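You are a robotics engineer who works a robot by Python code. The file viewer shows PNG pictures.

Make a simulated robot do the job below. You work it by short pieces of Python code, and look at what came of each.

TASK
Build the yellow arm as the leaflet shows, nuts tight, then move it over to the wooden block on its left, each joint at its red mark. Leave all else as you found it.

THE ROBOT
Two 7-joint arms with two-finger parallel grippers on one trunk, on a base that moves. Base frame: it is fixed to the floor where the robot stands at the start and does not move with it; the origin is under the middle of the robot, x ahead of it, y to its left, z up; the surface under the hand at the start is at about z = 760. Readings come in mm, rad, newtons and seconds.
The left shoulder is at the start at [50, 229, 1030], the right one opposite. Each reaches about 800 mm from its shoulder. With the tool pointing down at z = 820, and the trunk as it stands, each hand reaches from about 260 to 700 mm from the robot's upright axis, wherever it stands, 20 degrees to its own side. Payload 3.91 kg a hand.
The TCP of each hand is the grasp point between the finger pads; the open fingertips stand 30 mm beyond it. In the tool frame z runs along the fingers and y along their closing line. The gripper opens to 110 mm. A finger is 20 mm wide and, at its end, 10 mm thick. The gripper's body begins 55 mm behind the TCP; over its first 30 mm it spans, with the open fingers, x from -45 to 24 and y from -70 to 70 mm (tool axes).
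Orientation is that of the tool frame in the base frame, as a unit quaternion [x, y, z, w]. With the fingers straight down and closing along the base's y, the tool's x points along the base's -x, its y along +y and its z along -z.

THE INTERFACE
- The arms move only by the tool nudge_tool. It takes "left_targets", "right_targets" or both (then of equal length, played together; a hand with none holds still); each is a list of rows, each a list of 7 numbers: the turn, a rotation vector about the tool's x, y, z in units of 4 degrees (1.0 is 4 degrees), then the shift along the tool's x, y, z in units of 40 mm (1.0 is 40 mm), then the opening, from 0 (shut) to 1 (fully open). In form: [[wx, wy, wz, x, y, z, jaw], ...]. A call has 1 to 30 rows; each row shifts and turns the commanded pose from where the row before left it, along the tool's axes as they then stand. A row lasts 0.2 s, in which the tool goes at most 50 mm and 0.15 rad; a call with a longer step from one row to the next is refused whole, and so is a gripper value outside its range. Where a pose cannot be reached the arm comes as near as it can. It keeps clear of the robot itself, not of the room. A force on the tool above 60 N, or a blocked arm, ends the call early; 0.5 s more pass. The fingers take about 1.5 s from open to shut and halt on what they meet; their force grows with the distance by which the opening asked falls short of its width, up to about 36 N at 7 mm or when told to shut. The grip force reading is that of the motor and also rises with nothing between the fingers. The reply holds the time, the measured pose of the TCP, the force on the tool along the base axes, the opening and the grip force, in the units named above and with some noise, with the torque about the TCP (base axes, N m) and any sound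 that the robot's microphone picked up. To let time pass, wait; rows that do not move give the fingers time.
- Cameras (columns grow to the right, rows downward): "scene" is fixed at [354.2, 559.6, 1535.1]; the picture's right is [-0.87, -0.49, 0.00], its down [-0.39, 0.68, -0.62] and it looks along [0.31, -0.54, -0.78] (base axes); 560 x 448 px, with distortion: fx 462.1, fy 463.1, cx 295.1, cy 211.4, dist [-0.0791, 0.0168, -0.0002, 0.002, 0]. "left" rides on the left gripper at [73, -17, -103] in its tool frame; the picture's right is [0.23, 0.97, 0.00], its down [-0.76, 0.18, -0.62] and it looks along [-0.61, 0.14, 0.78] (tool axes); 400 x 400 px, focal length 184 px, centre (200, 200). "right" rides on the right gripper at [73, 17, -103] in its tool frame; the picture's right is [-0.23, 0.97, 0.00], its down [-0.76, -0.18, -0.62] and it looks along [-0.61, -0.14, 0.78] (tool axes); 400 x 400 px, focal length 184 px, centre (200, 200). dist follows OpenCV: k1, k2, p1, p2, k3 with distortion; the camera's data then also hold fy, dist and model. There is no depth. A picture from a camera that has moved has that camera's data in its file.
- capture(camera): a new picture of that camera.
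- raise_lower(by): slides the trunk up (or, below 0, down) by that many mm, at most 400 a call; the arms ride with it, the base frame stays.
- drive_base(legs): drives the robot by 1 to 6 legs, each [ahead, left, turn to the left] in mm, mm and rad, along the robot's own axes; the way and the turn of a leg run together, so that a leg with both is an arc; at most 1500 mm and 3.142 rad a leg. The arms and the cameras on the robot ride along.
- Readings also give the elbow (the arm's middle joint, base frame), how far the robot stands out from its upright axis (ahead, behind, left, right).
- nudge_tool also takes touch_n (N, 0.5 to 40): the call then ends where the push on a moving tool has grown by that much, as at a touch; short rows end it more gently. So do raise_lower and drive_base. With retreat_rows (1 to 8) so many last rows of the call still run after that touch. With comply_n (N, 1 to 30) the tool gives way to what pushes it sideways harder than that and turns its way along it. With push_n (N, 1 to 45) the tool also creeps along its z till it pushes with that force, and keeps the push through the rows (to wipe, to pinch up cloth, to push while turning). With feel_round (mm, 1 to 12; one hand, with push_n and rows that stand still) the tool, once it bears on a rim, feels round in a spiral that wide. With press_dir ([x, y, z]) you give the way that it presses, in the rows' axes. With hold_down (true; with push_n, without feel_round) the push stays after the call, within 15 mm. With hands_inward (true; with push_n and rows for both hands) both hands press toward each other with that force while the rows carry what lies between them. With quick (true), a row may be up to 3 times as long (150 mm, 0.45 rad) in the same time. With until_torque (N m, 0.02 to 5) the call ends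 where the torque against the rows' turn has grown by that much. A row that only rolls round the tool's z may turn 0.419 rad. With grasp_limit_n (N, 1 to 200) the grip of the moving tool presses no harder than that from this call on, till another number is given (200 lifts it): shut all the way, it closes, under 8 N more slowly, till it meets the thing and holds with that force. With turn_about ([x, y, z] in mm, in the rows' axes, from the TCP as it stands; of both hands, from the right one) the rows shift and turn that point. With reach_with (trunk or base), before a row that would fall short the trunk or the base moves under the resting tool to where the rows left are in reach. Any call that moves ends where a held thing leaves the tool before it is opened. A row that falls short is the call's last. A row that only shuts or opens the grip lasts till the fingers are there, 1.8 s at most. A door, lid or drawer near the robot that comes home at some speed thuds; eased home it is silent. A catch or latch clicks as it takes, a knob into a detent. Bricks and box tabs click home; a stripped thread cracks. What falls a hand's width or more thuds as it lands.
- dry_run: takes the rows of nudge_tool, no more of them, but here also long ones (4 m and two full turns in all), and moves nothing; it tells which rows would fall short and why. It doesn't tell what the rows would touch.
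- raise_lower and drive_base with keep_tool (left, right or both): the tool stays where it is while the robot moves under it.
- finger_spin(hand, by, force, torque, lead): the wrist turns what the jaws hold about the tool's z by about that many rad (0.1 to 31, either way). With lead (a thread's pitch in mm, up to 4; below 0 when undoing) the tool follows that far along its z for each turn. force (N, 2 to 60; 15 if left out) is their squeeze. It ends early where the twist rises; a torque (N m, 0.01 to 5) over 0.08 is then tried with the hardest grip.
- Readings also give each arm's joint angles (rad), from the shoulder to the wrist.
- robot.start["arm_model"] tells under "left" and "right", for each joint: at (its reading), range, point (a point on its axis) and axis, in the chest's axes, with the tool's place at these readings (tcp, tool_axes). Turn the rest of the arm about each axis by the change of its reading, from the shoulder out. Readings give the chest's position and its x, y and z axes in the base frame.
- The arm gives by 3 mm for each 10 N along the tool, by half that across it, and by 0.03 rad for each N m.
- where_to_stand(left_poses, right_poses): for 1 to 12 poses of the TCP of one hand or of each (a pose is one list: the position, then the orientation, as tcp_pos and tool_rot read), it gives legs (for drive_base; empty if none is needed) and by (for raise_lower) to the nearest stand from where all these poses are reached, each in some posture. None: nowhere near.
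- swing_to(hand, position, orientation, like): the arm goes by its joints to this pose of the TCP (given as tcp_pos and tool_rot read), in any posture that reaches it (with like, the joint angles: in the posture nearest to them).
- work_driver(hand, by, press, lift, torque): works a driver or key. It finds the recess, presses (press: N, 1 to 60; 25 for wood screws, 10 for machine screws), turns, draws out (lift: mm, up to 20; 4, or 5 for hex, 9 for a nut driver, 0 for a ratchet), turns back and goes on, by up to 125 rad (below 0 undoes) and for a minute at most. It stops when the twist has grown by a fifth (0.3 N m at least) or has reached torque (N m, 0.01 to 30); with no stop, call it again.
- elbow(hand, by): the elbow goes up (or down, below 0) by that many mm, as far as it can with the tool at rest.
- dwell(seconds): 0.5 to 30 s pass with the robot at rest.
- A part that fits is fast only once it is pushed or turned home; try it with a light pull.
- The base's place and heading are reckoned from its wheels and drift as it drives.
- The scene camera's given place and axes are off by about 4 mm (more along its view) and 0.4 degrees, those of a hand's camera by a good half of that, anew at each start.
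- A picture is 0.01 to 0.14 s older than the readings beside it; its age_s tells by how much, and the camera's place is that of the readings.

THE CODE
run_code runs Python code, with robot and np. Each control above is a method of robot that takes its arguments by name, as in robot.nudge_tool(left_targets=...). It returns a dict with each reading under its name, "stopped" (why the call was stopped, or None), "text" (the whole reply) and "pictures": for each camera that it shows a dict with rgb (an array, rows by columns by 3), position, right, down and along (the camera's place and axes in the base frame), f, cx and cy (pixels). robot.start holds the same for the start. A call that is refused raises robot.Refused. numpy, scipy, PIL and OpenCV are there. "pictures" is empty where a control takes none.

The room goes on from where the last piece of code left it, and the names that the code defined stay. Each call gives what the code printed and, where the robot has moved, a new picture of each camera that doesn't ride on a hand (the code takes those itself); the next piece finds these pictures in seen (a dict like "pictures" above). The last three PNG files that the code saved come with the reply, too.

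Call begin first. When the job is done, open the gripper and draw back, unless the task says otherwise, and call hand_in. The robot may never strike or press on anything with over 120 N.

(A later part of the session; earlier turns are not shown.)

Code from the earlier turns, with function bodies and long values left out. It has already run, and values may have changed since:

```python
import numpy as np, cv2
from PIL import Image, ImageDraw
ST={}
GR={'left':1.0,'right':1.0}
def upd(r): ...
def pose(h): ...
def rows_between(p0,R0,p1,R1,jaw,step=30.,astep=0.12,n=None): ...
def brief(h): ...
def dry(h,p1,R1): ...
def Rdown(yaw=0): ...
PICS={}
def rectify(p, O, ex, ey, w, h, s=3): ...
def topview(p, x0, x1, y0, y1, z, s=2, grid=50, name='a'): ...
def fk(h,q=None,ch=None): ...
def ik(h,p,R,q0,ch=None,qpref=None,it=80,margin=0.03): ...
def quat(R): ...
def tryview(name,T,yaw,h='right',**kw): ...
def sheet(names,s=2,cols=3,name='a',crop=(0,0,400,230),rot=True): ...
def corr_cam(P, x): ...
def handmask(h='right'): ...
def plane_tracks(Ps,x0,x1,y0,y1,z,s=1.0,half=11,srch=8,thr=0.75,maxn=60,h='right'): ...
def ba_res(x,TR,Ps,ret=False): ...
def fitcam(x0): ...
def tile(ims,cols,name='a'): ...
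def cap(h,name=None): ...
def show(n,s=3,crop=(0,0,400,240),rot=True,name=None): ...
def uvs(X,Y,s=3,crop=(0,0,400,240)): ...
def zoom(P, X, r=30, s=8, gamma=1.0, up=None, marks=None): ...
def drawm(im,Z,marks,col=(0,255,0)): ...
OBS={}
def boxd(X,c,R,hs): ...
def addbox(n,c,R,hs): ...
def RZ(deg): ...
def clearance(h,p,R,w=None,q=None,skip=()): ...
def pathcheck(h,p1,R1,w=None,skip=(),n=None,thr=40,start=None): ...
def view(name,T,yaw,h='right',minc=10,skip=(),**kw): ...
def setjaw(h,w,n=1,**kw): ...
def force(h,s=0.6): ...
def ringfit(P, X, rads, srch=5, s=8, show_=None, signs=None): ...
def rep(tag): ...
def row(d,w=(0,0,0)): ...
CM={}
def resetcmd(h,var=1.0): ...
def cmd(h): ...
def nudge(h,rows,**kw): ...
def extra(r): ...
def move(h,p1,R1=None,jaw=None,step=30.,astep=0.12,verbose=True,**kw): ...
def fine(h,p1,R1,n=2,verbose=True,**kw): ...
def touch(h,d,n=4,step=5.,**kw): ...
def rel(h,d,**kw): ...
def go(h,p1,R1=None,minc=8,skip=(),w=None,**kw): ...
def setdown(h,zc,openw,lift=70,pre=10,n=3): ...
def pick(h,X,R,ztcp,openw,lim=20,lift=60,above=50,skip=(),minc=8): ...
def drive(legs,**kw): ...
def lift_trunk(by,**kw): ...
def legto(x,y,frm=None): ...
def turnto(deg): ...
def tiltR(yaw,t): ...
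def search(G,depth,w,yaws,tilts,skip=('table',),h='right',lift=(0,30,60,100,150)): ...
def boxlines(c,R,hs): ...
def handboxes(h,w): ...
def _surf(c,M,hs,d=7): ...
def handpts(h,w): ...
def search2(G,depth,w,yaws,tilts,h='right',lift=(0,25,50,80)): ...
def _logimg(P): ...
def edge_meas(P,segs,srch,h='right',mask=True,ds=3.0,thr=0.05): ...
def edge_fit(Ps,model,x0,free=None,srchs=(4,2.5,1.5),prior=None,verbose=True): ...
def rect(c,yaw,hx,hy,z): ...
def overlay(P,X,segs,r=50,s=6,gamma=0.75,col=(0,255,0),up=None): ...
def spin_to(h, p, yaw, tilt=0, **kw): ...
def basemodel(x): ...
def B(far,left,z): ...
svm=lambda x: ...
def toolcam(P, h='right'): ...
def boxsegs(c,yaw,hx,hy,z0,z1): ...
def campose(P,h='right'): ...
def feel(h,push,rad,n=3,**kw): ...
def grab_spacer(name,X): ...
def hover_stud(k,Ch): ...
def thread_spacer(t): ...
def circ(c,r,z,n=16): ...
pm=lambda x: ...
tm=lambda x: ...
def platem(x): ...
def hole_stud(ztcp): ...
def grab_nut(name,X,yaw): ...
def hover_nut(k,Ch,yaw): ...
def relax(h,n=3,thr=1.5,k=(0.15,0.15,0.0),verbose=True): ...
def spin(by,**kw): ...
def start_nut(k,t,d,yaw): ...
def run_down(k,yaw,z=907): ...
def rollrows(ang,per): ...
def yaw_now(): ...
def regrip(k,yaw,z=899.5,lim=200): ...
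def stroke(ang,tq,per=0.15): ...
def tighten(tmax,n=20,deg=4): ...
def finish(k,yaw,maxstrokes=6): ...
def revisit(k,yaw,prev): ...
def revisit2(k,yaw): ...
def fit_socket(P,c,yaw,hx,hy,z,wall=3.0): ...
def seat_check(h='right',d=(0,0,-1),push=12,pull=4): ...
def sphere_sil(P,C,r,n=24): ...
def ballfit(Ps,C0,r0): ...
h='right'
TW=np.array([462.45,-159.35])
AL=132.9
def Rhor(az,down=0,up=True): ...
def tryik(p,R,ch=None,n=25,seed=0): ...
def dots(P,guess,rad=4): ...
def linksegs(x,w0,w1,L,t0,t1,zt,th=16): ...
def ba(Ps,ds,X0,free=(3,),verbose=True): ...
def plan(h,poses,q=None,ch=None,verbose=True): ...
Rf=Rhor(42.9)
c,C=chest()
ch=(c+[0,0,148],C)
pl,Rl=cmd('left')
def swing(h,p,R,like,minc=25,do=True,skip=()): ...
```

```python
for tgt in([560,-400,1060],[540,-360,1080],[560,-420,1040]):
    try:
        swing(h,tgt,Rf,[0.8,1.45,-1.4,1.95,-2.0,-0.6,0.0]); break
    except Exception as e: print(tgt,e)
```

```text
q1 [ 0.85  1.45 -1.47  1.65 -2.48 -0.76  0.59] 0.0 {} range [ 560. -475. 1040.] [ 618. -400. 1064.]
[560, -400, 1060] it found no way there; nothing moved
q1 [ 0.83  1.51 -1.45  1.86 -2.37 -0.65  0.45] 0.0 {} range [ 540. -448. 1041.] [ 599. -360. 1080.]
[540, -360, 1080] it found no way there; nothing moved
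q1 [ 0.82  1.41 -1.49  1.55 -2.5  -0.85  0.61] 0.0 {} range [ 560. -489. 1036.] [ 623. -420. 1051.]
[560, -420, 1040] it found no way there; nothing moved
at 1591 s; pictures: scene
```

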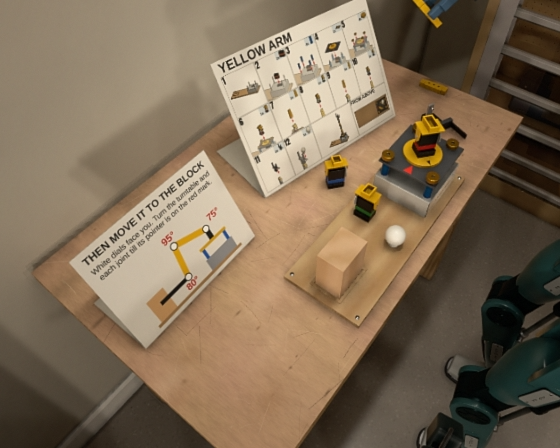

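```python
def jrows(h,q1,n=24,minc=25,do=True,skip=()):
    q0=np.array(ST[h+'_joint angles']); q1=np.array(q1,float); pa,Ra,_,_=fk(h,q0); rows=[]; best={}
    for t in np.linspace(0,1,n+1)[1:]:
        q=q0+(q1-q0)*t; pb,Rb,_,_=fk(h,q); rows+=rows_between(pa,Ra,pb,Rb,GR[h],n=1); pa,Ra=pb,Rb
        for k,v in clearance(h,pb,Rb,None,q,skip).items():
            if k not in best or v[0]<best[k][0]: best[k]=v+(round(t,2),)
    print('end',np.round(pb),np.round(Rb[:,2],2),{k:v for k,v in best.items() if v[0]<80})
    t=robot.dry_run(**{h+'_targets':rows})['text']; print(t)
    if min(v[0] for v in best.values())<minc or 'every row' not in t: raise RuntimeError('no')
    if do: r=nudge(h,rows); print(r['stopped'],brief(h),ST[h+'_joint angles'],extra(r))
q=np.array(ST['right_joint angles']); q1=q.copy(); q1[5]=-0.6; q1[4]=-1.3
jrows(h,q1,do=False)
q1=np.array([0.9,1.47,-1.4,1.9,-1.6,-0.65,-0.45]); jrows(h,q1,do=False)
```

```text
end [ 641. -499. 1247.] [0.94 0.07 0.33] {}
every row is in reach
end [ 599. -402. 1146.] [0.92 0.34 0.19] {}
every row is in reach
at 1591 s; pictures: scene
```

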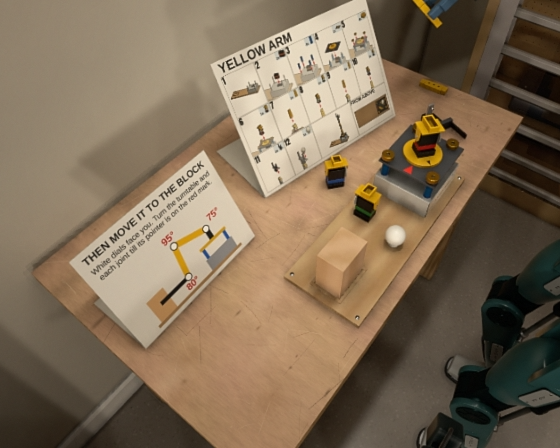

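```python
jrows(h,q1,do=True); print(ST['right_elbow'],ST['chest position'])
plan(h,[([500,-300,1050],Rf),(np.r_[TW,1030]-Rf[:,2]*25.5,Rf),(np.r_[TW,983]-Rf[:,2]*25.5,Rf)])
```

```text
end [ 599. -402. 1146.] [0.92 0.34 0.19] {}
every row is in reach
None right p=[ 599.7 -400.6 1145.8] z=[0.921 0.339 0.191] y=[ 0.289 -0.925  0.247] F=[-0.5, 0.5, -0.1] T=[-0.03, 0.02, 0.02] w=30.1 ff=35.7 [0.389, 1.443, -0.845, 1.906, -1.644, -0.585, -0.447] 
[167.4, -571.3, 1224.6] [82.8, -38.1, 1270.6]
[ 0.3   1.45 -1.03  2.03 -2.17 -0.58  0.09] err 0.0 elbow [ 160. -573. 1222.]
[ 0.11  1.18 -1.    2.26 -1.65 -0.45 -0.77] err 0.0 elbow [ 160. -547. 1138.]
[ 0.12  1.1  -1.08  2.11 -1.86 -0.5  -0.62] err 0.0 elbow [ 162. -535. 1116.]
at 1596 s; pictures: scene
```

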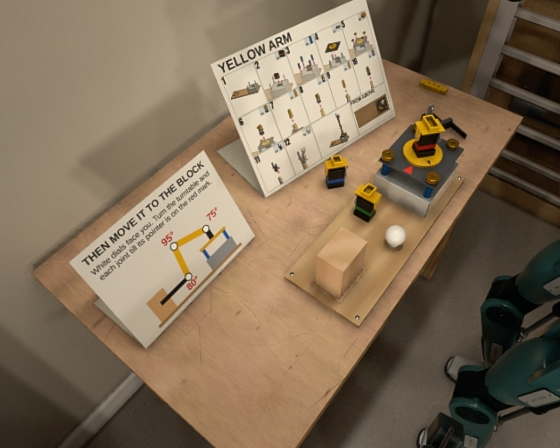

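```python
go(h,[500,-300,1050],Rf); print(ST['right_joint angles'])
pI=lambda z,dz=25.5,dy=0: np.r_[TW,z]-Rf[:,2]*dz+Rf[:,1]*dy
go(h,pI(1030),Rf); print(ST['right_joint angles'])
go(h,pI(1010),Rf,step=10); fine(h,pI(1010),Rf); upd(robot.dwell(seconds=0.5)); print(ST['right_joint angles'],ST['chest position'])
P=cap(h,'wi1'); show('wi1',crop=(100,120,300,300),s=5,name='a')
S=robot.capture(camera='scene')['pictures']['scene']; zoom(S,np.r_[TW,960],r=80,s=5)[0].save('b.png')
```

```text
right p=[ 499.9 -300.9 1050. ] z=[ 0.732  0.682 -0.   ] y=[ 0.682 -0.732  0.   ] F=[0.2, -0.4, -0.3] T=[0.01, 0.03, 0.01] w=30.1 ff=35.4 err [-0.1 -0.9  0. ] 0.07 
[0.284, 1.454, -1.021, 2.032, -2.175, -0.579, 0.098]
right p=[ 442.8 -175.6 1031. ] z=[ 0.734  0.679 -0.003] y=[ 0.679 -0.734 -0.004] F=[-0.4, 0.2, -0.5] T=[0.02, 0.0, -0.01] w=30.1 ff=36.3 err [-1.   1.1  1. ] 0.31 
[0.087, 1.171, -0.979, 2.262, -1.639, -0.442, -0.787]
right p=[ 442.8 -177.3 1011.2] z=[ 0.732  0.682 -0.   ] y=[ 0.682 -0.732  0.   ] F=[-0.8, 0.8, -0.2] T=[0.02, 0.04, 0.0] w=30.1 ff=36.3 err [-1.  -0.6  1.2] 0.07 
fine right p=[ 443.9 -177.1 1010.2] z=[ 0.733  0.681 -0.002] y=[ 0.681 -0.733 -0.002] F=[0.3, -0.4, -0.5] T=[-0.04, -0.01, 0.0] w=30.1 ff=35.6 err [ 0.1 -0.4  0.2] 0.18
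[0.091, 1.141, -1.012, 2.197, -1.749, -0.461, -0.7] [82.9, -38.1, 1270.6]
at 1601 s; pictures: scene, a.png, b.png
```

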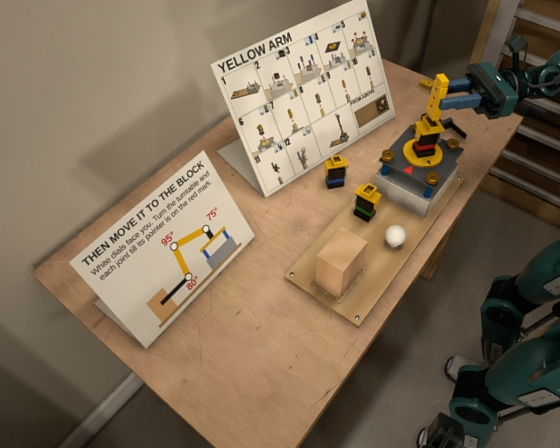

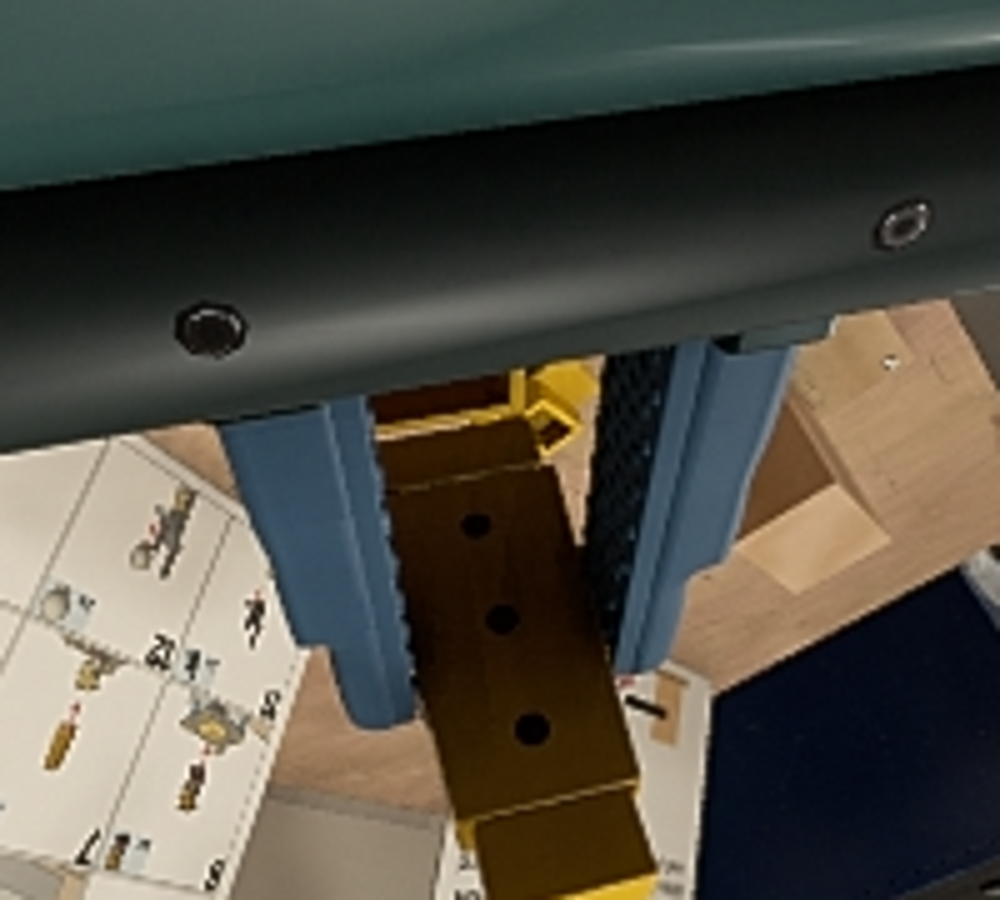

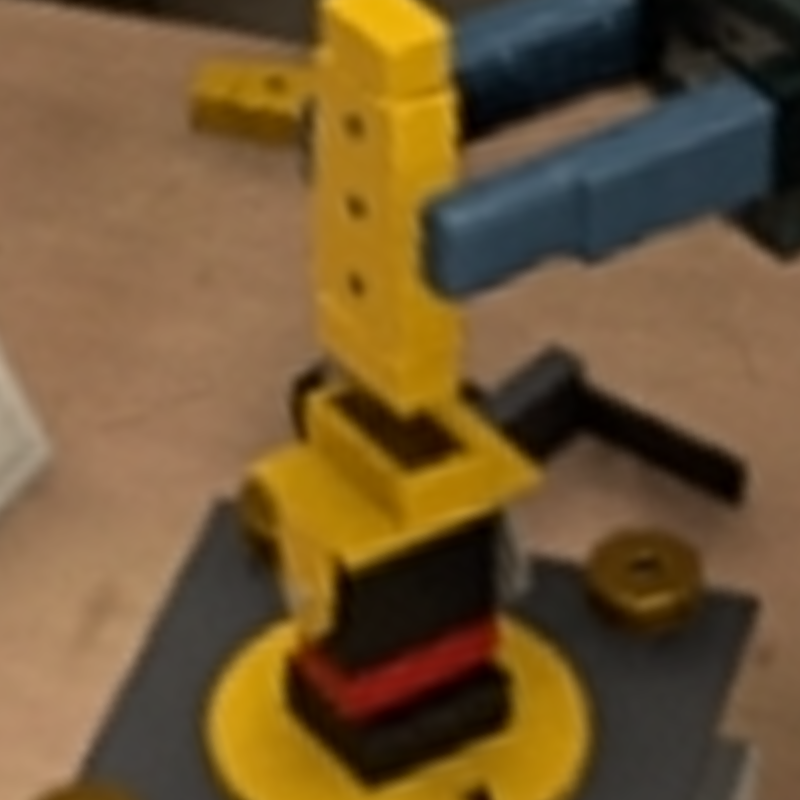

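```python
fine(h,pI(998),Rf); upd(robot.dwell(seconds=0.5))
P=cap(h,'wi2'); p,R=cmd(h)
T=np.r_[TW,954]
segs=rect(TW,AL,15.2,7.2,954)+rect(TW,AL,18.2,10.2,954)
im1=zoom(P,T,r=30,s=9,gamma=0.55)[0]; im2=overlay(P,T,segs,r=30,s=9,gamma=0.55)
tile([im1,im2],2,'a')
S=robot.capture(camera='scene')['pictures']['scene']; zoom(S,np.r_[TW,960],r=50,s=8)[0].save('b.png')
```

```text
fine right p=[ 443.5 -177.3  996.7] z=[ 0.734  0.679 -0.003] y=[ 0.679 -0.734 -0.004] F=[0.1, -0.2, -0.8] T=[0.03, 0.03, -0.05] w=30.1 ff=36.1 err [-0.3 -0.6 -1.3] 0.31
at 1602 s; pictures: scene, a.png, b.png
```

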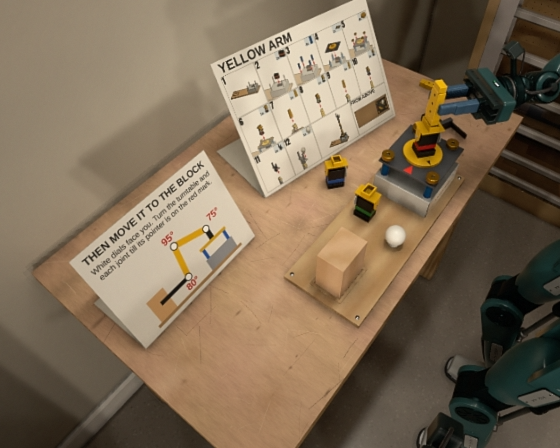

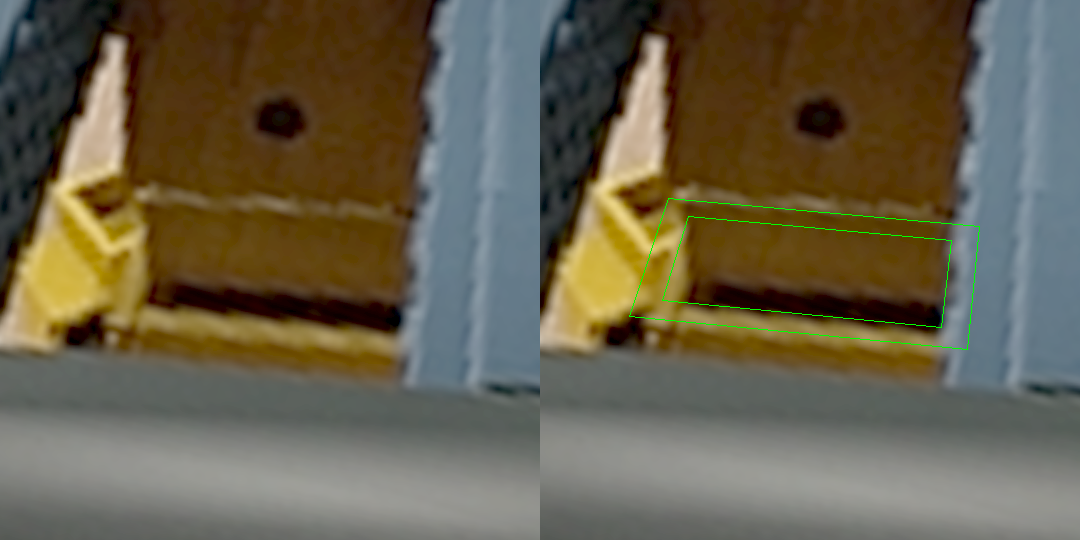

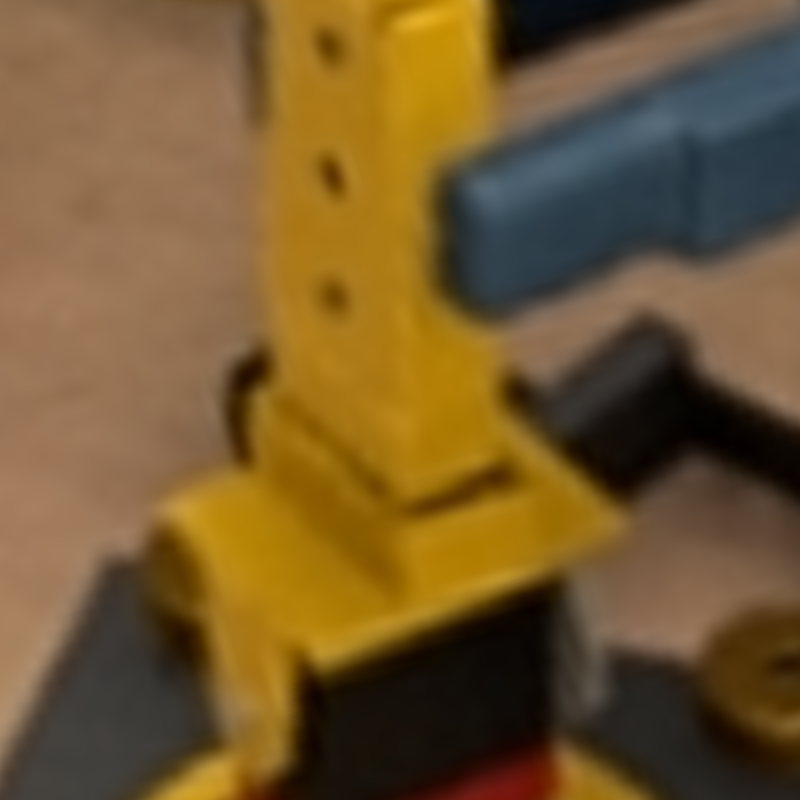

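```python
r=touch(h,[0,0,-17],n=4,step=0.8); print(force(h))
P=cap(h,'wi3'); im1=zoom(P,T,r=30,s=9,gamma=0.55)[0]
S=robot.capture(camera='scene')['pictures']['scene']; im2=zoom(S,np.r_[TW,960],r=30,s=9)[0]; tile([im1,im2],2,'a')
```

```text
touch stopped in row 7 (right hand): the force on the tool changed moved [ 0.2  1.7 -1.7] right p=[ 443.6 -175.7  994.9] z=[0.733 0.681 0.007] y=[ 0.681 -0.733 -0.002] F=[0.6, 0.0, 2.2] T=[0.03, 0.01, -0.01] w=30.1 ff=36.2 
(array([-0.8, -0.2,  2.1]), array([ 0.03, -0.04,  0.03]))
at 1605 s; pictures: scene, a.png
```

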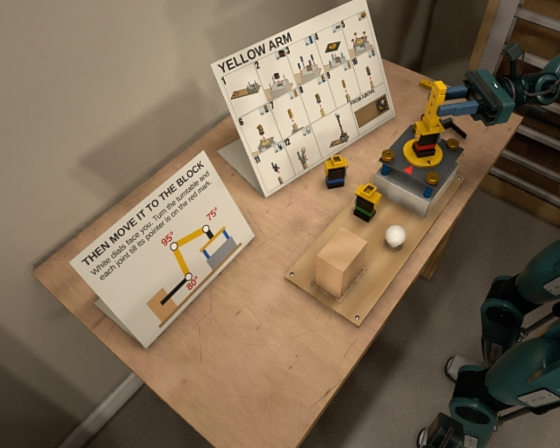

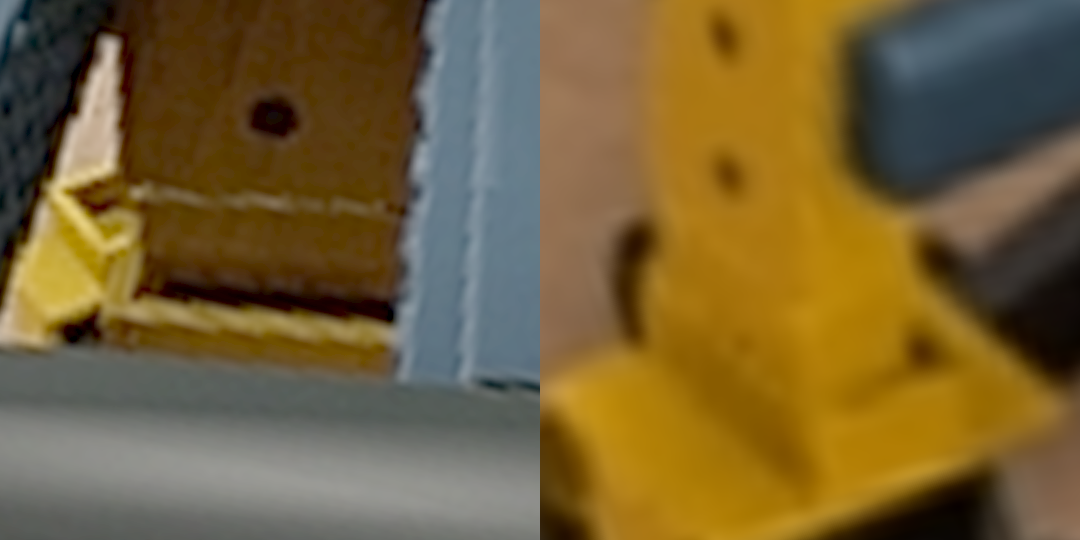

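```python
fine(h,pI(998,dz=27.3),Rf,n=3)
r=touch(h,[0,0,-17],n=4,step=0.8); print(force(h))
P=cap(h,'wi4'); im1=zoom(P,T,r=30,s=9,gamma=0.55)[0]
S=robot.capture(camera='scene')['pictures']['scene']; im2=zoom(S,np.r_[TW,960],r=30,s=9)[0]; tile([im1,im2],2,'a')
```

```text
fine right p=[ 443.7 -176.9  998. ] z=[0.732 0.682 0.004] y=[ 0.682 -0.732 -0.002] F=[-0.8, 0.2, 0.0] T=[0.01, -0.04, -0.01] w=30.1 ff=35.9 err [1.2 1.  0. ] 0.24
touch stopped in row 22 (right hand): the force on the tool change moved [ -0.8  -2.4 -14.1] right p=[ 442.9 -179.3  983.9] z=[0.732 0.682 0.004] y=[ 0.682 -0.732 -0.011] F=[-0.3, 2.2, -0.7] T=[0.2, 0.1, 0.04] w=30.1 ff=36.4 heard: snap
(array([ 0.2,  4.1, -0.4]), array([0.21, 0.12, 0.05]))
at 1611 s; pictures: scene, a.png
```

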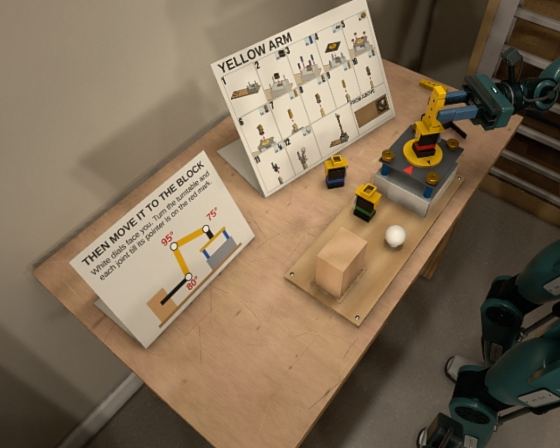

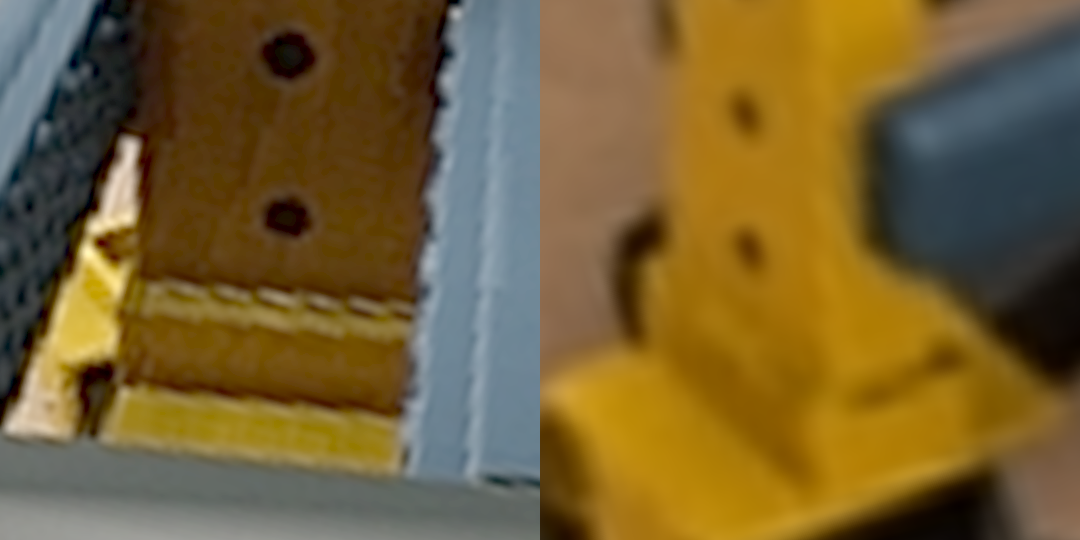

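```python
relax(h)
seat_check(h,d=(0,0,-1),push=12,pull=4)
print(force(h),brief(h))
```

```text
relax [ 0.2 -0.3 -0.3] [0.37 0.26 0.01] [ 442.8 -179.1  984. ]
touch stopped in row 10 (right hand): the force on the tool change moved [-0.1  0.  -0.2] right p=[ 442.7 -179.1  983.8] z=[0.732 0.682 0.011] y=[ 0.682 -0.732  0.004] F=[-1.3, 1.2, 2.0] T=[0.3, 0.05, 0.02] w=30.1 ff=36.3 
touch stopped in row 6 (right hand): the force on the tool changed moved [0.  0.1 0.3] right p=[ 442.7 -179.   984.1] z=[ 0.732  0.682 -0.003] y=[ 0.682 -0.732  0.008] F=[-0.9, -0.2, -1.3] T=[0.16, 0.14, -0.02] w=30.1 ff=36.4 
pushed 0.2 pull held
relax [ 0.5 -0.7 -0.5] [ 0.07  0.05 -0.04] [ 442.8 -179.   984.1]
(array([ 0.4, -0.6, -0.4]), array([-0.01,  0.02,  0.02])) right p=[ 442.8 -179.   984.1] z=[ 0.732  0.682 -0.003] y=[ 0.682 -0.732  0.008] F=[0.4, -0.6, -0.4] T=[-0.01, 0.02, 0.02] w=30.1 ff=36.0
at 1619 s; pictures: scene
```

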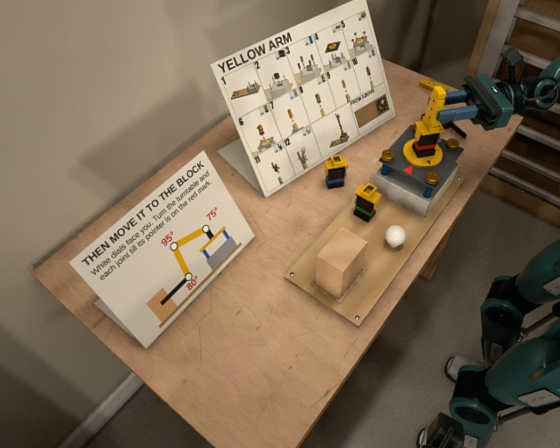

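```python
WL_TCP=pose(h)[0].copy()
setjaw(h,40); setjaw(h,70)
p,R=cmd(h); move(h,p-Rf[:,2]*45,Rf,step=12)
addbox('tower',[*TW,914],RZ(AL),[19,24,41]); addbox('wlink',[*TW,990],RZ(AL),[17,8,37])
upd(robot.dwell(seconds=0.5)); P=cap(h,'wi5'); print(ST['right_joint angles'])
nD=np.array([np.cos(np.radians(AL+90)),np.sin(np.radians(AL+90)),0]); fD=np.array([np.cos(np.radians(AL)),np.sin(np.radians(AL)),0])
def faceview(P,z0,z1,off,half=40,s=6,gamma=0.6,c=None,f=None):
    c=np.r_[TW,0] if c is None else np.r_[c[:2],0]; f=fD if f is None else f; n=np.array([-f[1],f[0],0])
    a=rectify(P,c+n*off+f*half+[0,0,z1],-f,[0,0,-1],2*half,z1-z0,s); im=Image.fromarray((255*(a/255.)**gamma).astype(np.uint8)); d=ImageDraw.Draw(im)
    for z in np.arange(np.ceil(z0/10)*10,z1,10): d.line([(0,(z1-z)*s),(10,(z1-z)*s)],fill=(0,255,255)); d.text((12,(z1-z)*s-5),str(int(z)),fill=(0,255,255))
    for k in range(0,int((z1-z0)*s),8): d.point((half*s,k),fill=(0,255,0)); d.point((half*s,k+1),fill=(0,255,0))
    return im
faceview(P,920,1040,7.2).save('a.png')
```

```text
jaw right p=[ 442.9 -179.2  984.2] z=[ 0.73   0.684 -0.001] y=[ 0.684 -0.73   0.003] F=[1.1, 0.1, -0.1] T=[0.02, 0.0, 0.0] w=40.2 ff=0.0 
jaw right p=[ 442.8 -179.2  984.1] z=[ 0.732  0.682 -0.002] y=[ 0.682 -0.732  0.005] F=[0.3, -0.9, -0.1] T=[-0.02, 0.01, 0.02] w=70.1 ff=0.1 
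right p=[ 409.4 -209.   984.2] z=[0.732 0.682 0.001] y=[ 0.682 -0.732 -0.003] F=[0.4, -0.3, -0.7] T=[0.01, -0.01, -0.02] w=70.1 ff=0.0 err [-0.4  0.6  0.1] 0.18 
[0.031, 1.241, -1.105, 2.15, -1.974, -0.635, -0.508]
at 1622 s; pictures: scene, a.png
```

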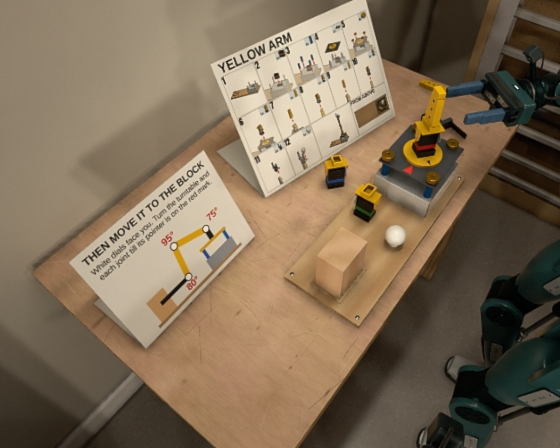

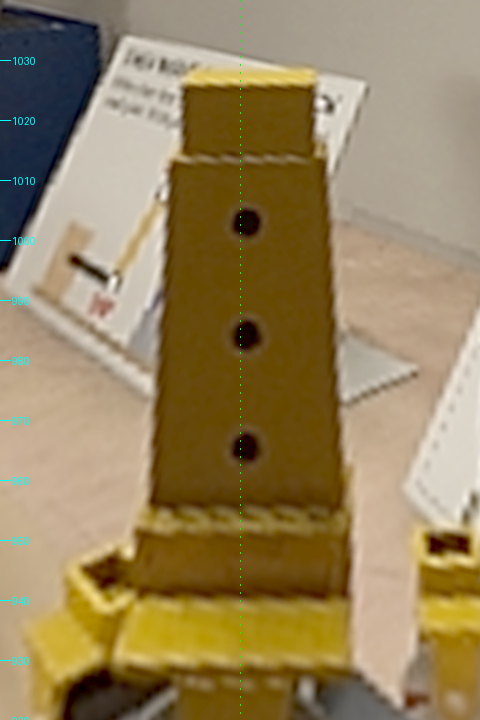

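```python
p,R=cmd(h); go(h,p-fD*80-Rf[:,2]*10+[0,0,30],Rf)
go(h,[540,-370,1080],Rf); print(ST['right_joint angles'])
q=np.array(ST['right_joint angles']); q1=np.array([0.9,1.47,-1.3,1.8,-1.6,0.8,-0.5]); jrows(h,q1,do=False)
```

```text
right p=[ 456.2 -273.8 1013. ] z=[ 0.728  0.686 -0.   ] y=[ 0.686 -0.728 -0.003] F=[0.0, 0.2, 0.2] T=[-0.04, -0.01, 0.02] w=70.1 ff=0.1 err [-0.5  0.9 -1.2] 0.44 
   near {'tower': (34, 'finger', np.float64(0.25)), 'wlink': (37, 'finger', np.float64(0.25))}
right p=[ 540.5 -371.7 1079.4] z=[0.73  0.683 0.   ] y=[ 0.683 -0.73  -0.004] F=[0.5, 0.1, -0.2] T=[0.0, -0.05, 0.0] w=70.1 ff=0.1 err [ 0.5 -1.7 -0.6] 0.31 
[0.377, 1.506, -0.97, 1.829, -2.459, -0.658, 0.546]
end [ 509. -453.  958.] [ 0.34  0.22 -0.92] {}
every row is in reach
at 1624 s; pictures: scene
```

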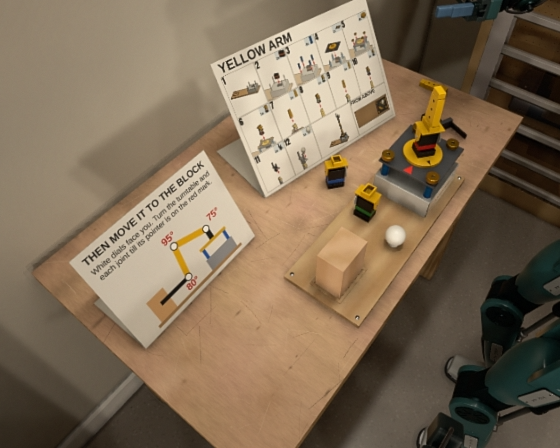

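```python
jrows(h,q1,do=True)
go(h,[490,-420,930],Rdown(-137),jaw=1.0); print(ST['right_joint angles'],ST['chest position'])
view('cl1',[490,-380,770],-137,D=190,a=15)
topview(PICS['cl1'],400,580,-470,-290,772,s=5,grid=20,name='a')
show('cl1',name='b')
```

```text
end [ 509. -453.  958.] [ 0.34  0.22 -0.92] {}
every row is in reach
None right p=[ 509.  -451.6  955.7] z=[ 0.339  0.224 -0.914] y=[ 0.689 -0.72   0.079] F=[0.1, -1.0, -0.5] T=[0.02, 0.01, 0.04] w=70.1 ff=0.1 [0.543, 1.452, -0.918, 1.801, -1.635, 0.833, -0.499] 
right p=[ 491.  -419.9  930.2] z=[-0.    -0.004 -1.   ] y=[ 0.681 -0.732  0.003] F=[-0.5, -0.1, -1.5] T=[0.03, -0.01, 0.0] w=110.2 ff=0.0 err [1.  0.1 0.2] 0.27 
[0.763, 1.213, -1.059, 1.78, -1.883, 1.377, -0.22] [85.5, -37.4, 1268.1]
cl1 right p=[ 460.6 -382.9  849.6] z=[-0.001 -0.003 -1.   ] y=[ 0.682 -0.732  0.001] F=[0.9, -0.6, -0.3] T=[-0.01, 0.03, -0.01] w=110.2 ff=0.1
at 1633 s; pictures: scene, a.png, b.png
```

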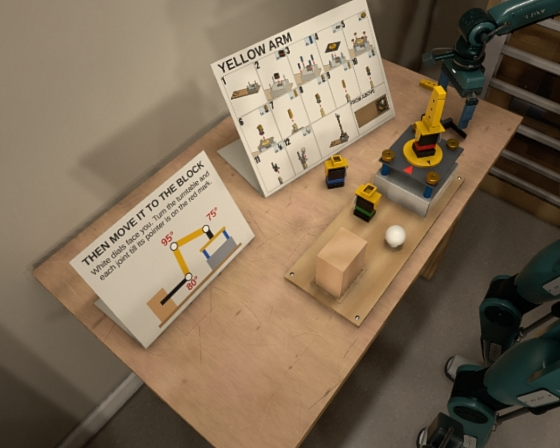

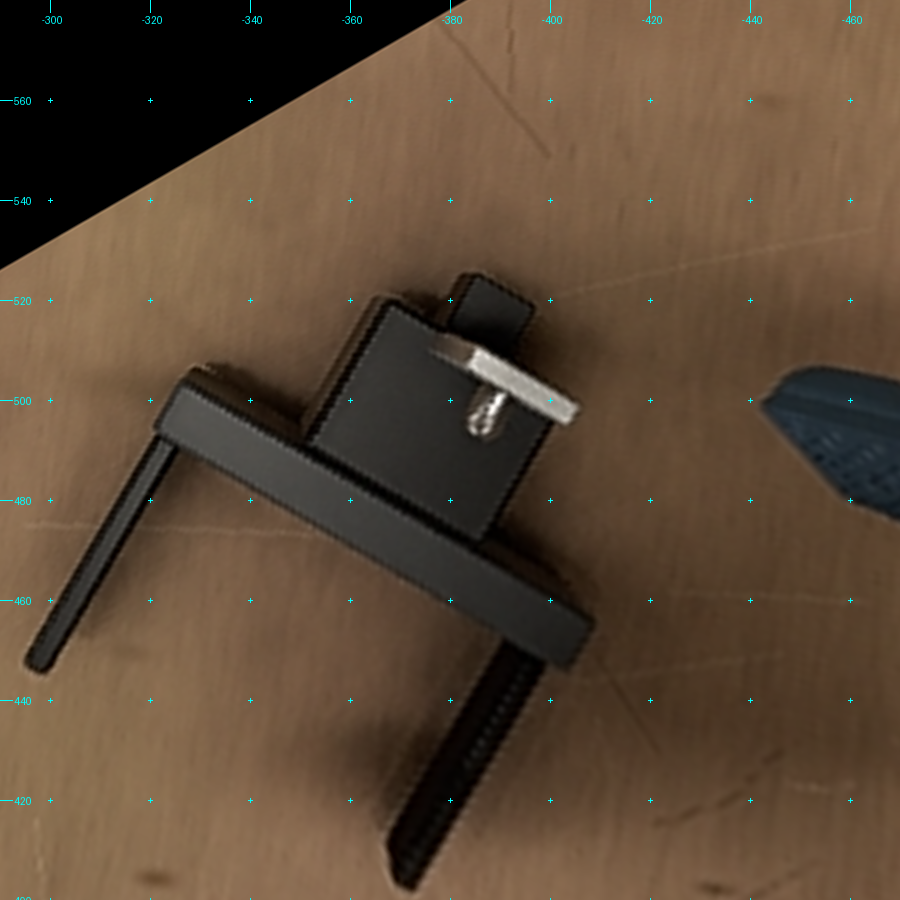

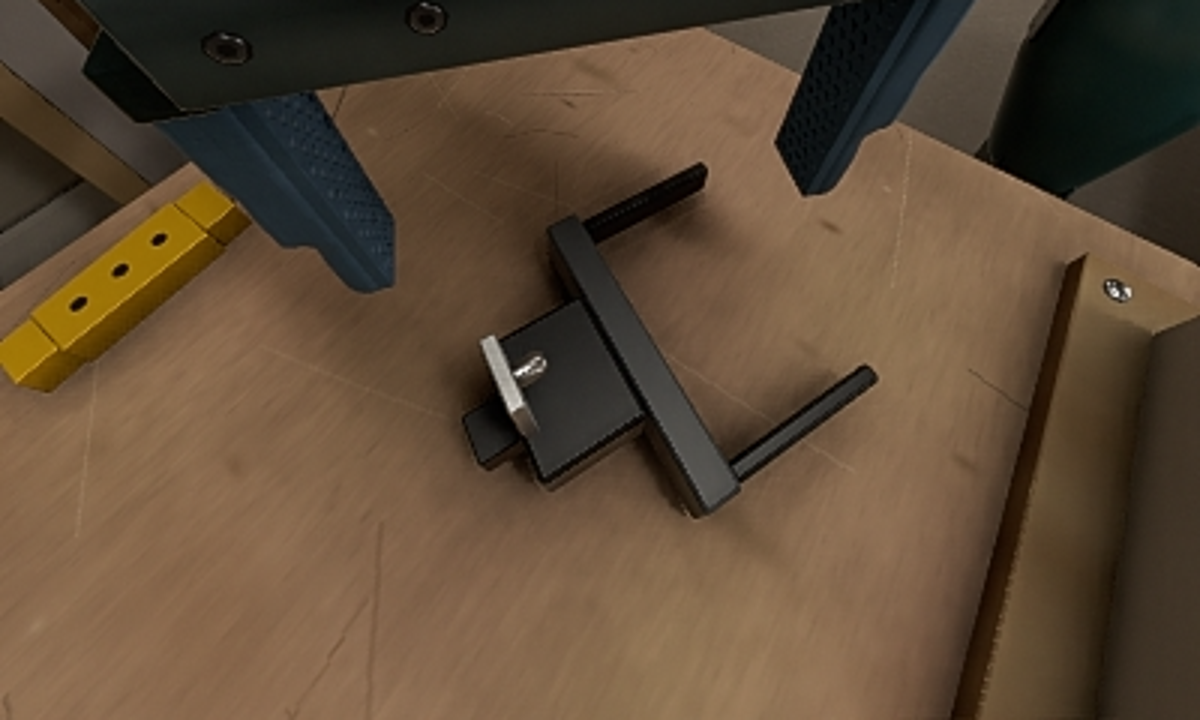

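```python
go(h,[460,-383,1090],Rdown(-100)); print(ST['right_joint angles'],ST['right_elbow'])
r=upd(robot.elbow(hand=h,by=100)); CM.clear(); print(ST['right_joint angles'],ST['right_elbow'],extra(r))
go(h,[500,-20,1090],Rdown(-7.4)); print(ST['right_joint angles'],ST['right_elbow'],ST['chest position'])
print(pathcheck(h,[522,-24,809],Rdown(-7.4),w=56,skip=('green',),thr=70))
```

```text
right p=[ 461.  -381.1 1093.3] z=[-0.001  0.007 -1.   ] y=[ 0.985 -0.173 -0.002] F=[0.5, -0.2, 0.0] T=[0.0, 0.02, 0.01] w=110.2 ff=0.1 err [1.  1.9 3.3] 0.41 
   near {'clawb': (32, 'finger', np.float64(0.08))}
[1.007, 1.302, -0.881, 2.068, -1.625, 1.758, -0.684] [222.5, -558.2, 1225.9]
[2.267, 1.288, -2.33, 2.068, -1.445, 1.41, -0.695] [219.2, -561.0, 1322.6] 
right p=[ 500.3  -20.1 1087.5] z=[-0.004 -0.002 -1.   ] y=[ 0.132  0.991 -0.002] F=[0.3, -0.5, -0.5] T=[0.02, -0.01, 0.03] w=110.2 ff=0.1 err [ 0.3 -0.1 -2.5] 0.31 
   near {'wlink': (33, 'finger', np.float64(0.78))}
[1.843, 0.185, -1.868, 1.656, -1.312, 1.316, -1.609] [430.7, -303.4, 1349.8] [83.9, -37.9, 1271.7]
({'table': (19, 'finger', np.float64(1.0)), 'base': (29, 'finger', np.float64(0.92)), 'block': (35, 'body', np.float64(1.0)), 'plate': (16, 'body', np.float64(1.0)), 'studNL': (55, 'body', np.float64(0.92)), 'studFL': (16, 'body', np.float64(1.0)), 'tower': (53, 'body', np.float64(0.69)), 'blue': (58, 'body', np.float64(1.0)), 'ball': (52, 'finger', np.float64(0.85)), 'wlink': (14, 'forearm', np.float64(1.0))}, array([ 1.297, -0.005, -2.154,  1.158, -1.615,  0.937, -1.749]))
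at 1640 s; pictures: scene
```

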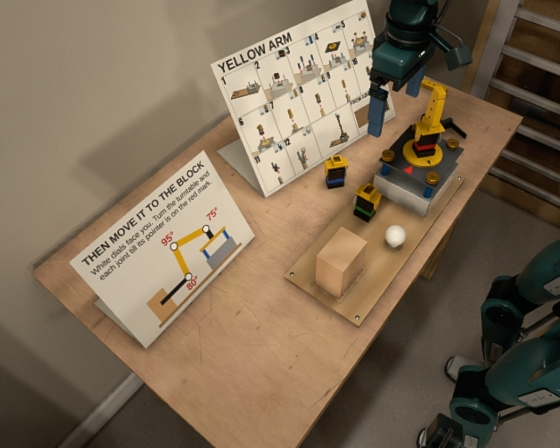

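```python
go(h,[590,-40,1060],Rdown(-47)); print(ST['right_joint angles'],ST['right_elbow'])
print(pathcheck(h,[618,-85,860],Rdown(-47),w=50,skip=('blue',),thr=70))
go(h,[618,-85,910],Rdown(-47),jaw=50/110,w=60); upd(robot.dwell(seconds=1.0))
P=cap(h,'bl4'); x,im=fit_socket(P,[618,-85],132.9,8.2,7.2,840); im.save('a.png'); print(ST['right_joint angles'],clearance(h,*pose(h),q=ST['right_joint angles'])['wlink'])
```

```text
right p=[ 590.1  -42.4 1057.7] z=[ 0.001  0.002 -1.   ] y=[0.733 0.68  0.002] F=[-0.3, 0.0, 0.0] T=[-0.02, 0.02, 0.01] w=110.2 ff=0.2 err [ 0.1 -2.4 -2.3] 0.18 
[1.77, 0.138, -1.955, 1.307, -1.278, 1.29, -1.23] [441.3, -289.0, 1325.5]
({'leaf1': (69, 'finger', np.float64(1.0)), 'base': (51, 'finger', np.float64(1.0)), 'green': (66, 'finger', np.float64(0.8)), 'plate': (44, 'finger', np.float64(0.9)), 'studFL': (43, 'finger', np.float64(0.8)), 'wlink': (62, 'forearm', np.float64(1.0))}, array([ 1.375,  0.073, -2.09 ,  0.942, -1.41 ,  1.027, -1.443]))
right p=[620.3 -86.5 909.1] z=[-0.003 -0.003 -1.   ] y=[ 0.732  0.682 -0.004] F=[-0.1, -0.5, 0.7] T=[0.02, -0.01, 0.02] w=50.1 ff=0.0 err [ 2.3 -1.5 -0.9] 0.26 
fit [616.89 -82.37 133.74] n 48 med 0.15
[1.475, 0.127, -2.049, 1.058, -1.405, 1.101, -1.405] (99, 'body')
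at 1645 s; pictures: scene, a.png
```

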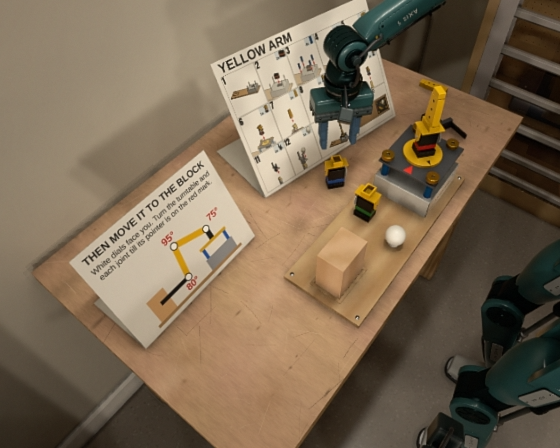

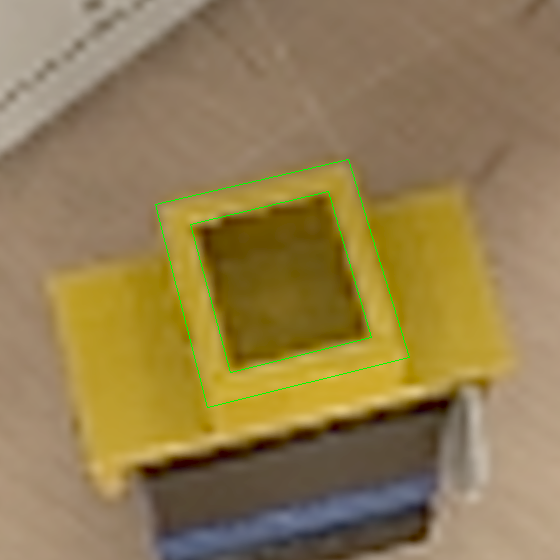

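```python
Rb=Rdown(-46.8)
GB=pick(h,[617.3,-83],Rb,860,44,lim=25,lift=60,above=40,skip=('blue',))
del OBS['blue']
print(ST['right_joint angles'])
go(h,[600,-90,1100],Rb,step=20)
go(h,[540,-330,1100],Rb,step=20)
go(h,[425,-475,1000],Rb,step=20); print(ST['right_joint angles'])
go(h,[425,-475,920],Rb,step=20)
P=cap(h,'bl5'); show('bl5',name='a')
```

```text
touch none moved [ -1.6   0.  -39.4] right p=[617.  -83.4 860. ] z=[-0.003 -0.003 -1.   ] y=[ 0.732  0.682 -0.004] F=[-0.4, 0.7, 0.7] T=[-0.05, -0.01, 0.01] w=44.1 ff=0.1 
fine right p=[617.  -83.4 860. ] z=[-0.003 -0.003 -1.   ] y=[ 0.732  0.682 -0.004] F=[-0.4, 0.7, 0.7] T=[-0.05, -0.01, 0.01] w=44.1 ff=0.1 err [-0.3 -0.4  0. ] 0.34
jaw right p=[616.8 -83.3 859.9] z=[-0.003 -0.003 -1.   ] y=[ 0.732  0.682 -0.004] F=[-0.4, 0.5, -0.1] T=[-0.03, -0.04, 0.01] w=20.0 ff=24.4 
right p=[616.1 -81.4 921.8] z=[-0.002 -0.004 -1.   ] y=[ 0.732  0.682 -0.004] F=[-0.2, -0.8, -1.2] T=[0.01, 0.0, 0.0] w=19.7 ff=23.5 err [-1.1  1.7  1.8] 0.26 
[1.506, 0.131, -2.056, 1.098, -1.395, 1.105, -1.379]
right p=[ 599.7  -90.4 1102. ] z=[ 0.002 -0.001 -1.   ] y=[0.729 0.685 0.001] F=[-1.4, 0.9, -0.5] T=[0.0, 0.01, -0.04] w=19.7 ff=23.1 err [-0.3 -0.4  2. ] 0.12 
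right p=[ 540.9 -330.3 1100.4] z=[ 0.004 -0.002 -1.   ] y=[0.729 0.685 0.002] F=[0.2, -0.5, 0.1] T=[0.01, 0.0, -0.03] w=19.7 ff=23.5 err [ 0.9 -0.3  0.4] 0.23 
right p=[ 423.9 -474.4 1001.7] z=[ 0.004 -0.002 -1.   ] y=[0.729 0.685 0.002] F=[-0.8, -0.3, -1.2] T=[0.03, 0.0, -0.03] w=19.7 ff=23.6 err [-1.1  0.6  1.7] 0.23 
[1.873, 1.581, -2.149, 1.99, -1.689, 1.319, -1.895]
right p=[ 423.8 -475.7  918.5] z=[ 0.002 -0.001 -1.   ] y=[0.729 0.685 0.001] F=[0.4, -0.1, -0.9] T=[0.01, -0.02, -0.02] w=19.7 ff=23.7 err [-1.2 -0.7 -1.5] 0.12
at 1660 s; pictures: scene, a.png
```

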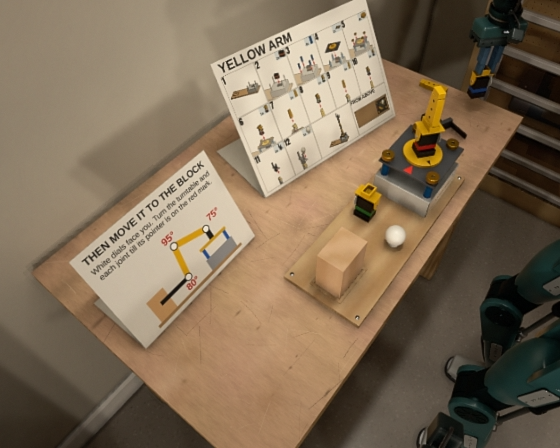

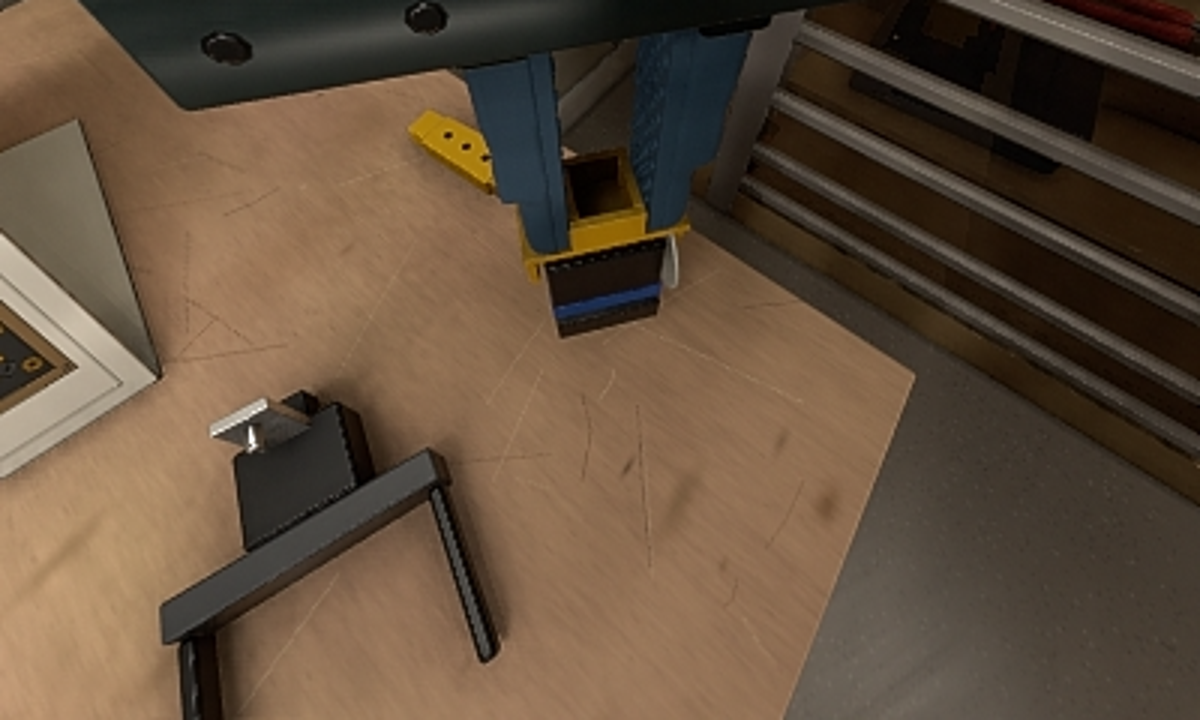

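```python
setdown(h,860,44,lift=50,pre=10,n=2.5)
upd(robot.dwell(seconds=0.5)); P=cap(h,'bl6'); x,im=fit_socket(P,[425,-475],132.9,8.2,7.2,840); im.save('a.png')
addbox('blue',[425,-475,800],RZ(133),[19,24,40])
go(h,[425,-475,1090],Rb,step=30)
go(h,[500,-300,1100],Rb); go(h,[470,0,1100],Rdown(-30)); print(ST['right_joint angles'],ST['right_elbow'])
for yw in(-7,-50,-97): print(yw,pathcheck(h,[440,8,808],Rdown(yw),w=60,skip=('ball',),thr=70))
```

```text
touch stopped in row 8 (right hand): the force on the tool changed moved [ -2.   -1.5 -10.3] right p=[ 425.2 -477.2  860.5] z=[ 0.002 -0.001 -1.   ] y=[0.732 0.682 0.001] F=[0.5, 0.3, -0.1] T=[0.04, -0.03, 0.01] w=19.7 ff=23.3 
jaw right p=[ 425.1 -477.2  860.5] z=[ 0.002 -0.001 -1.   ] y=[0.732 0.682 0.001] F=[0.7, 0.1, 0.4] T=[0.02, -0.01, -0.01] w=43.6 ff=0.2 
right p=[ 425.6 -476.1  909.1] z=[ 0.  0. -1.] y=[0.73  0.684 0.   ] F=[0.0, -0.5, -0.9] T=[-0.02, -0.02, -0.01] w=43.6 ff=0.1 err [ 0.4  1.1 -1.4] 0.09 
fit [ 426.71 -478.29  133.68] n 48 med 0.1
right p=[ 424.  -474.4 1090.6] z=[ 0.  0. -1.] y=[0.73  0.683 0.   ] F=[-0.4, 0.2, -0.4] T=[0.02, 0.02, 0.03] w=43.6 ff=0.0 err [-1.   0.6  0.6] 0.12 
right p=[ 499.2 -298.5 1100. ] z=[-0.001 -0.002 -1.   ] y=[ 0.732  0.682 -0.002] F=[-0.2, 0.4, -0.2] T=[-0.03, 0.01, -0.03] w=43.6 ff=0.0 err [-0.8  1.5  0. ] 0.26 
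right p=[ 469.6    0.2 1098.7] z=[ 0.003 -0.005 -1.   ] y=[ 0.502  0.865 -0.003] F=[-0.3, 0.2, 0.9] T=[0.01, 0.0, -0.03] w=43.6 ff=0.2 err [-0.4  0.2 -1.3] 0.35 
[1.723, 0.162, -1.676, 1.716, -1.433, 1.475, -1.077] [443.0, -297.2, 1317.8]
-7 ({'table': (18, 'finger', np.float64(1.0)), 'base': (48, 'finger', np.float64(0.93)), 'block': (14, 'body', np.float64(1.0)), 'green': (21, 'body', np.float64(1.0)), 'plate': (37, 'body', np.float64(1.0)), 'studNL': (37, 'body', np.float64(0.93)), 'studFL': (66, 'body', np.float64(0.93)), 'tower': (69, 'forearm', np.float64(1.0)), 'wlink': (16, 'forearm', np.float64(1.0))}, array([ 1.216, -0.007, -2.077,  1.387, -1.876,  1.037, -1.446]))
-50 ({'table': (18, 'finger', np.float64(1.0)), 'base': (52, 'finger', np.float64(0.93)), 'block': (12, 'body', np.float64(1.0)), 'green': (22, 'body', np.float64(1.0)), 'plate': (36, 'body', np.float64(1.0)), 'studNL': (35, 'body', np.float64(0.93)), 'tower': (67, 'forearm', np.float64(1.0)), 'wlink': (14, 'forearm', np.float64(1.0))}, array([ 1.2  ,  0.002, -2.055,  1.387, -1.895,  1.055, -0.702]))
-97 ({'table': (18, 'finger', np.float64(1.0)), 'base': (66, 'body', np.float64(1.0)), 'block': (37, 'cam', np.float64(1.0)), 'green': (11, 'finger', np.float64(0.86)), 'plate': (51, 'body', np.float64(1.0)), 'studNL': (50, 'body', np.float64(0.93)), 'tower': (66, 'forearm', np.float64(1.0)), 'wlink': (13, 'forearm', np.float64(1.0))}, array([ 1.182,  0.011, -2.03 ,  1.387, -1.915,  1.075,  0.111]))
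at 1672 s; pictures: scene, a.png
```

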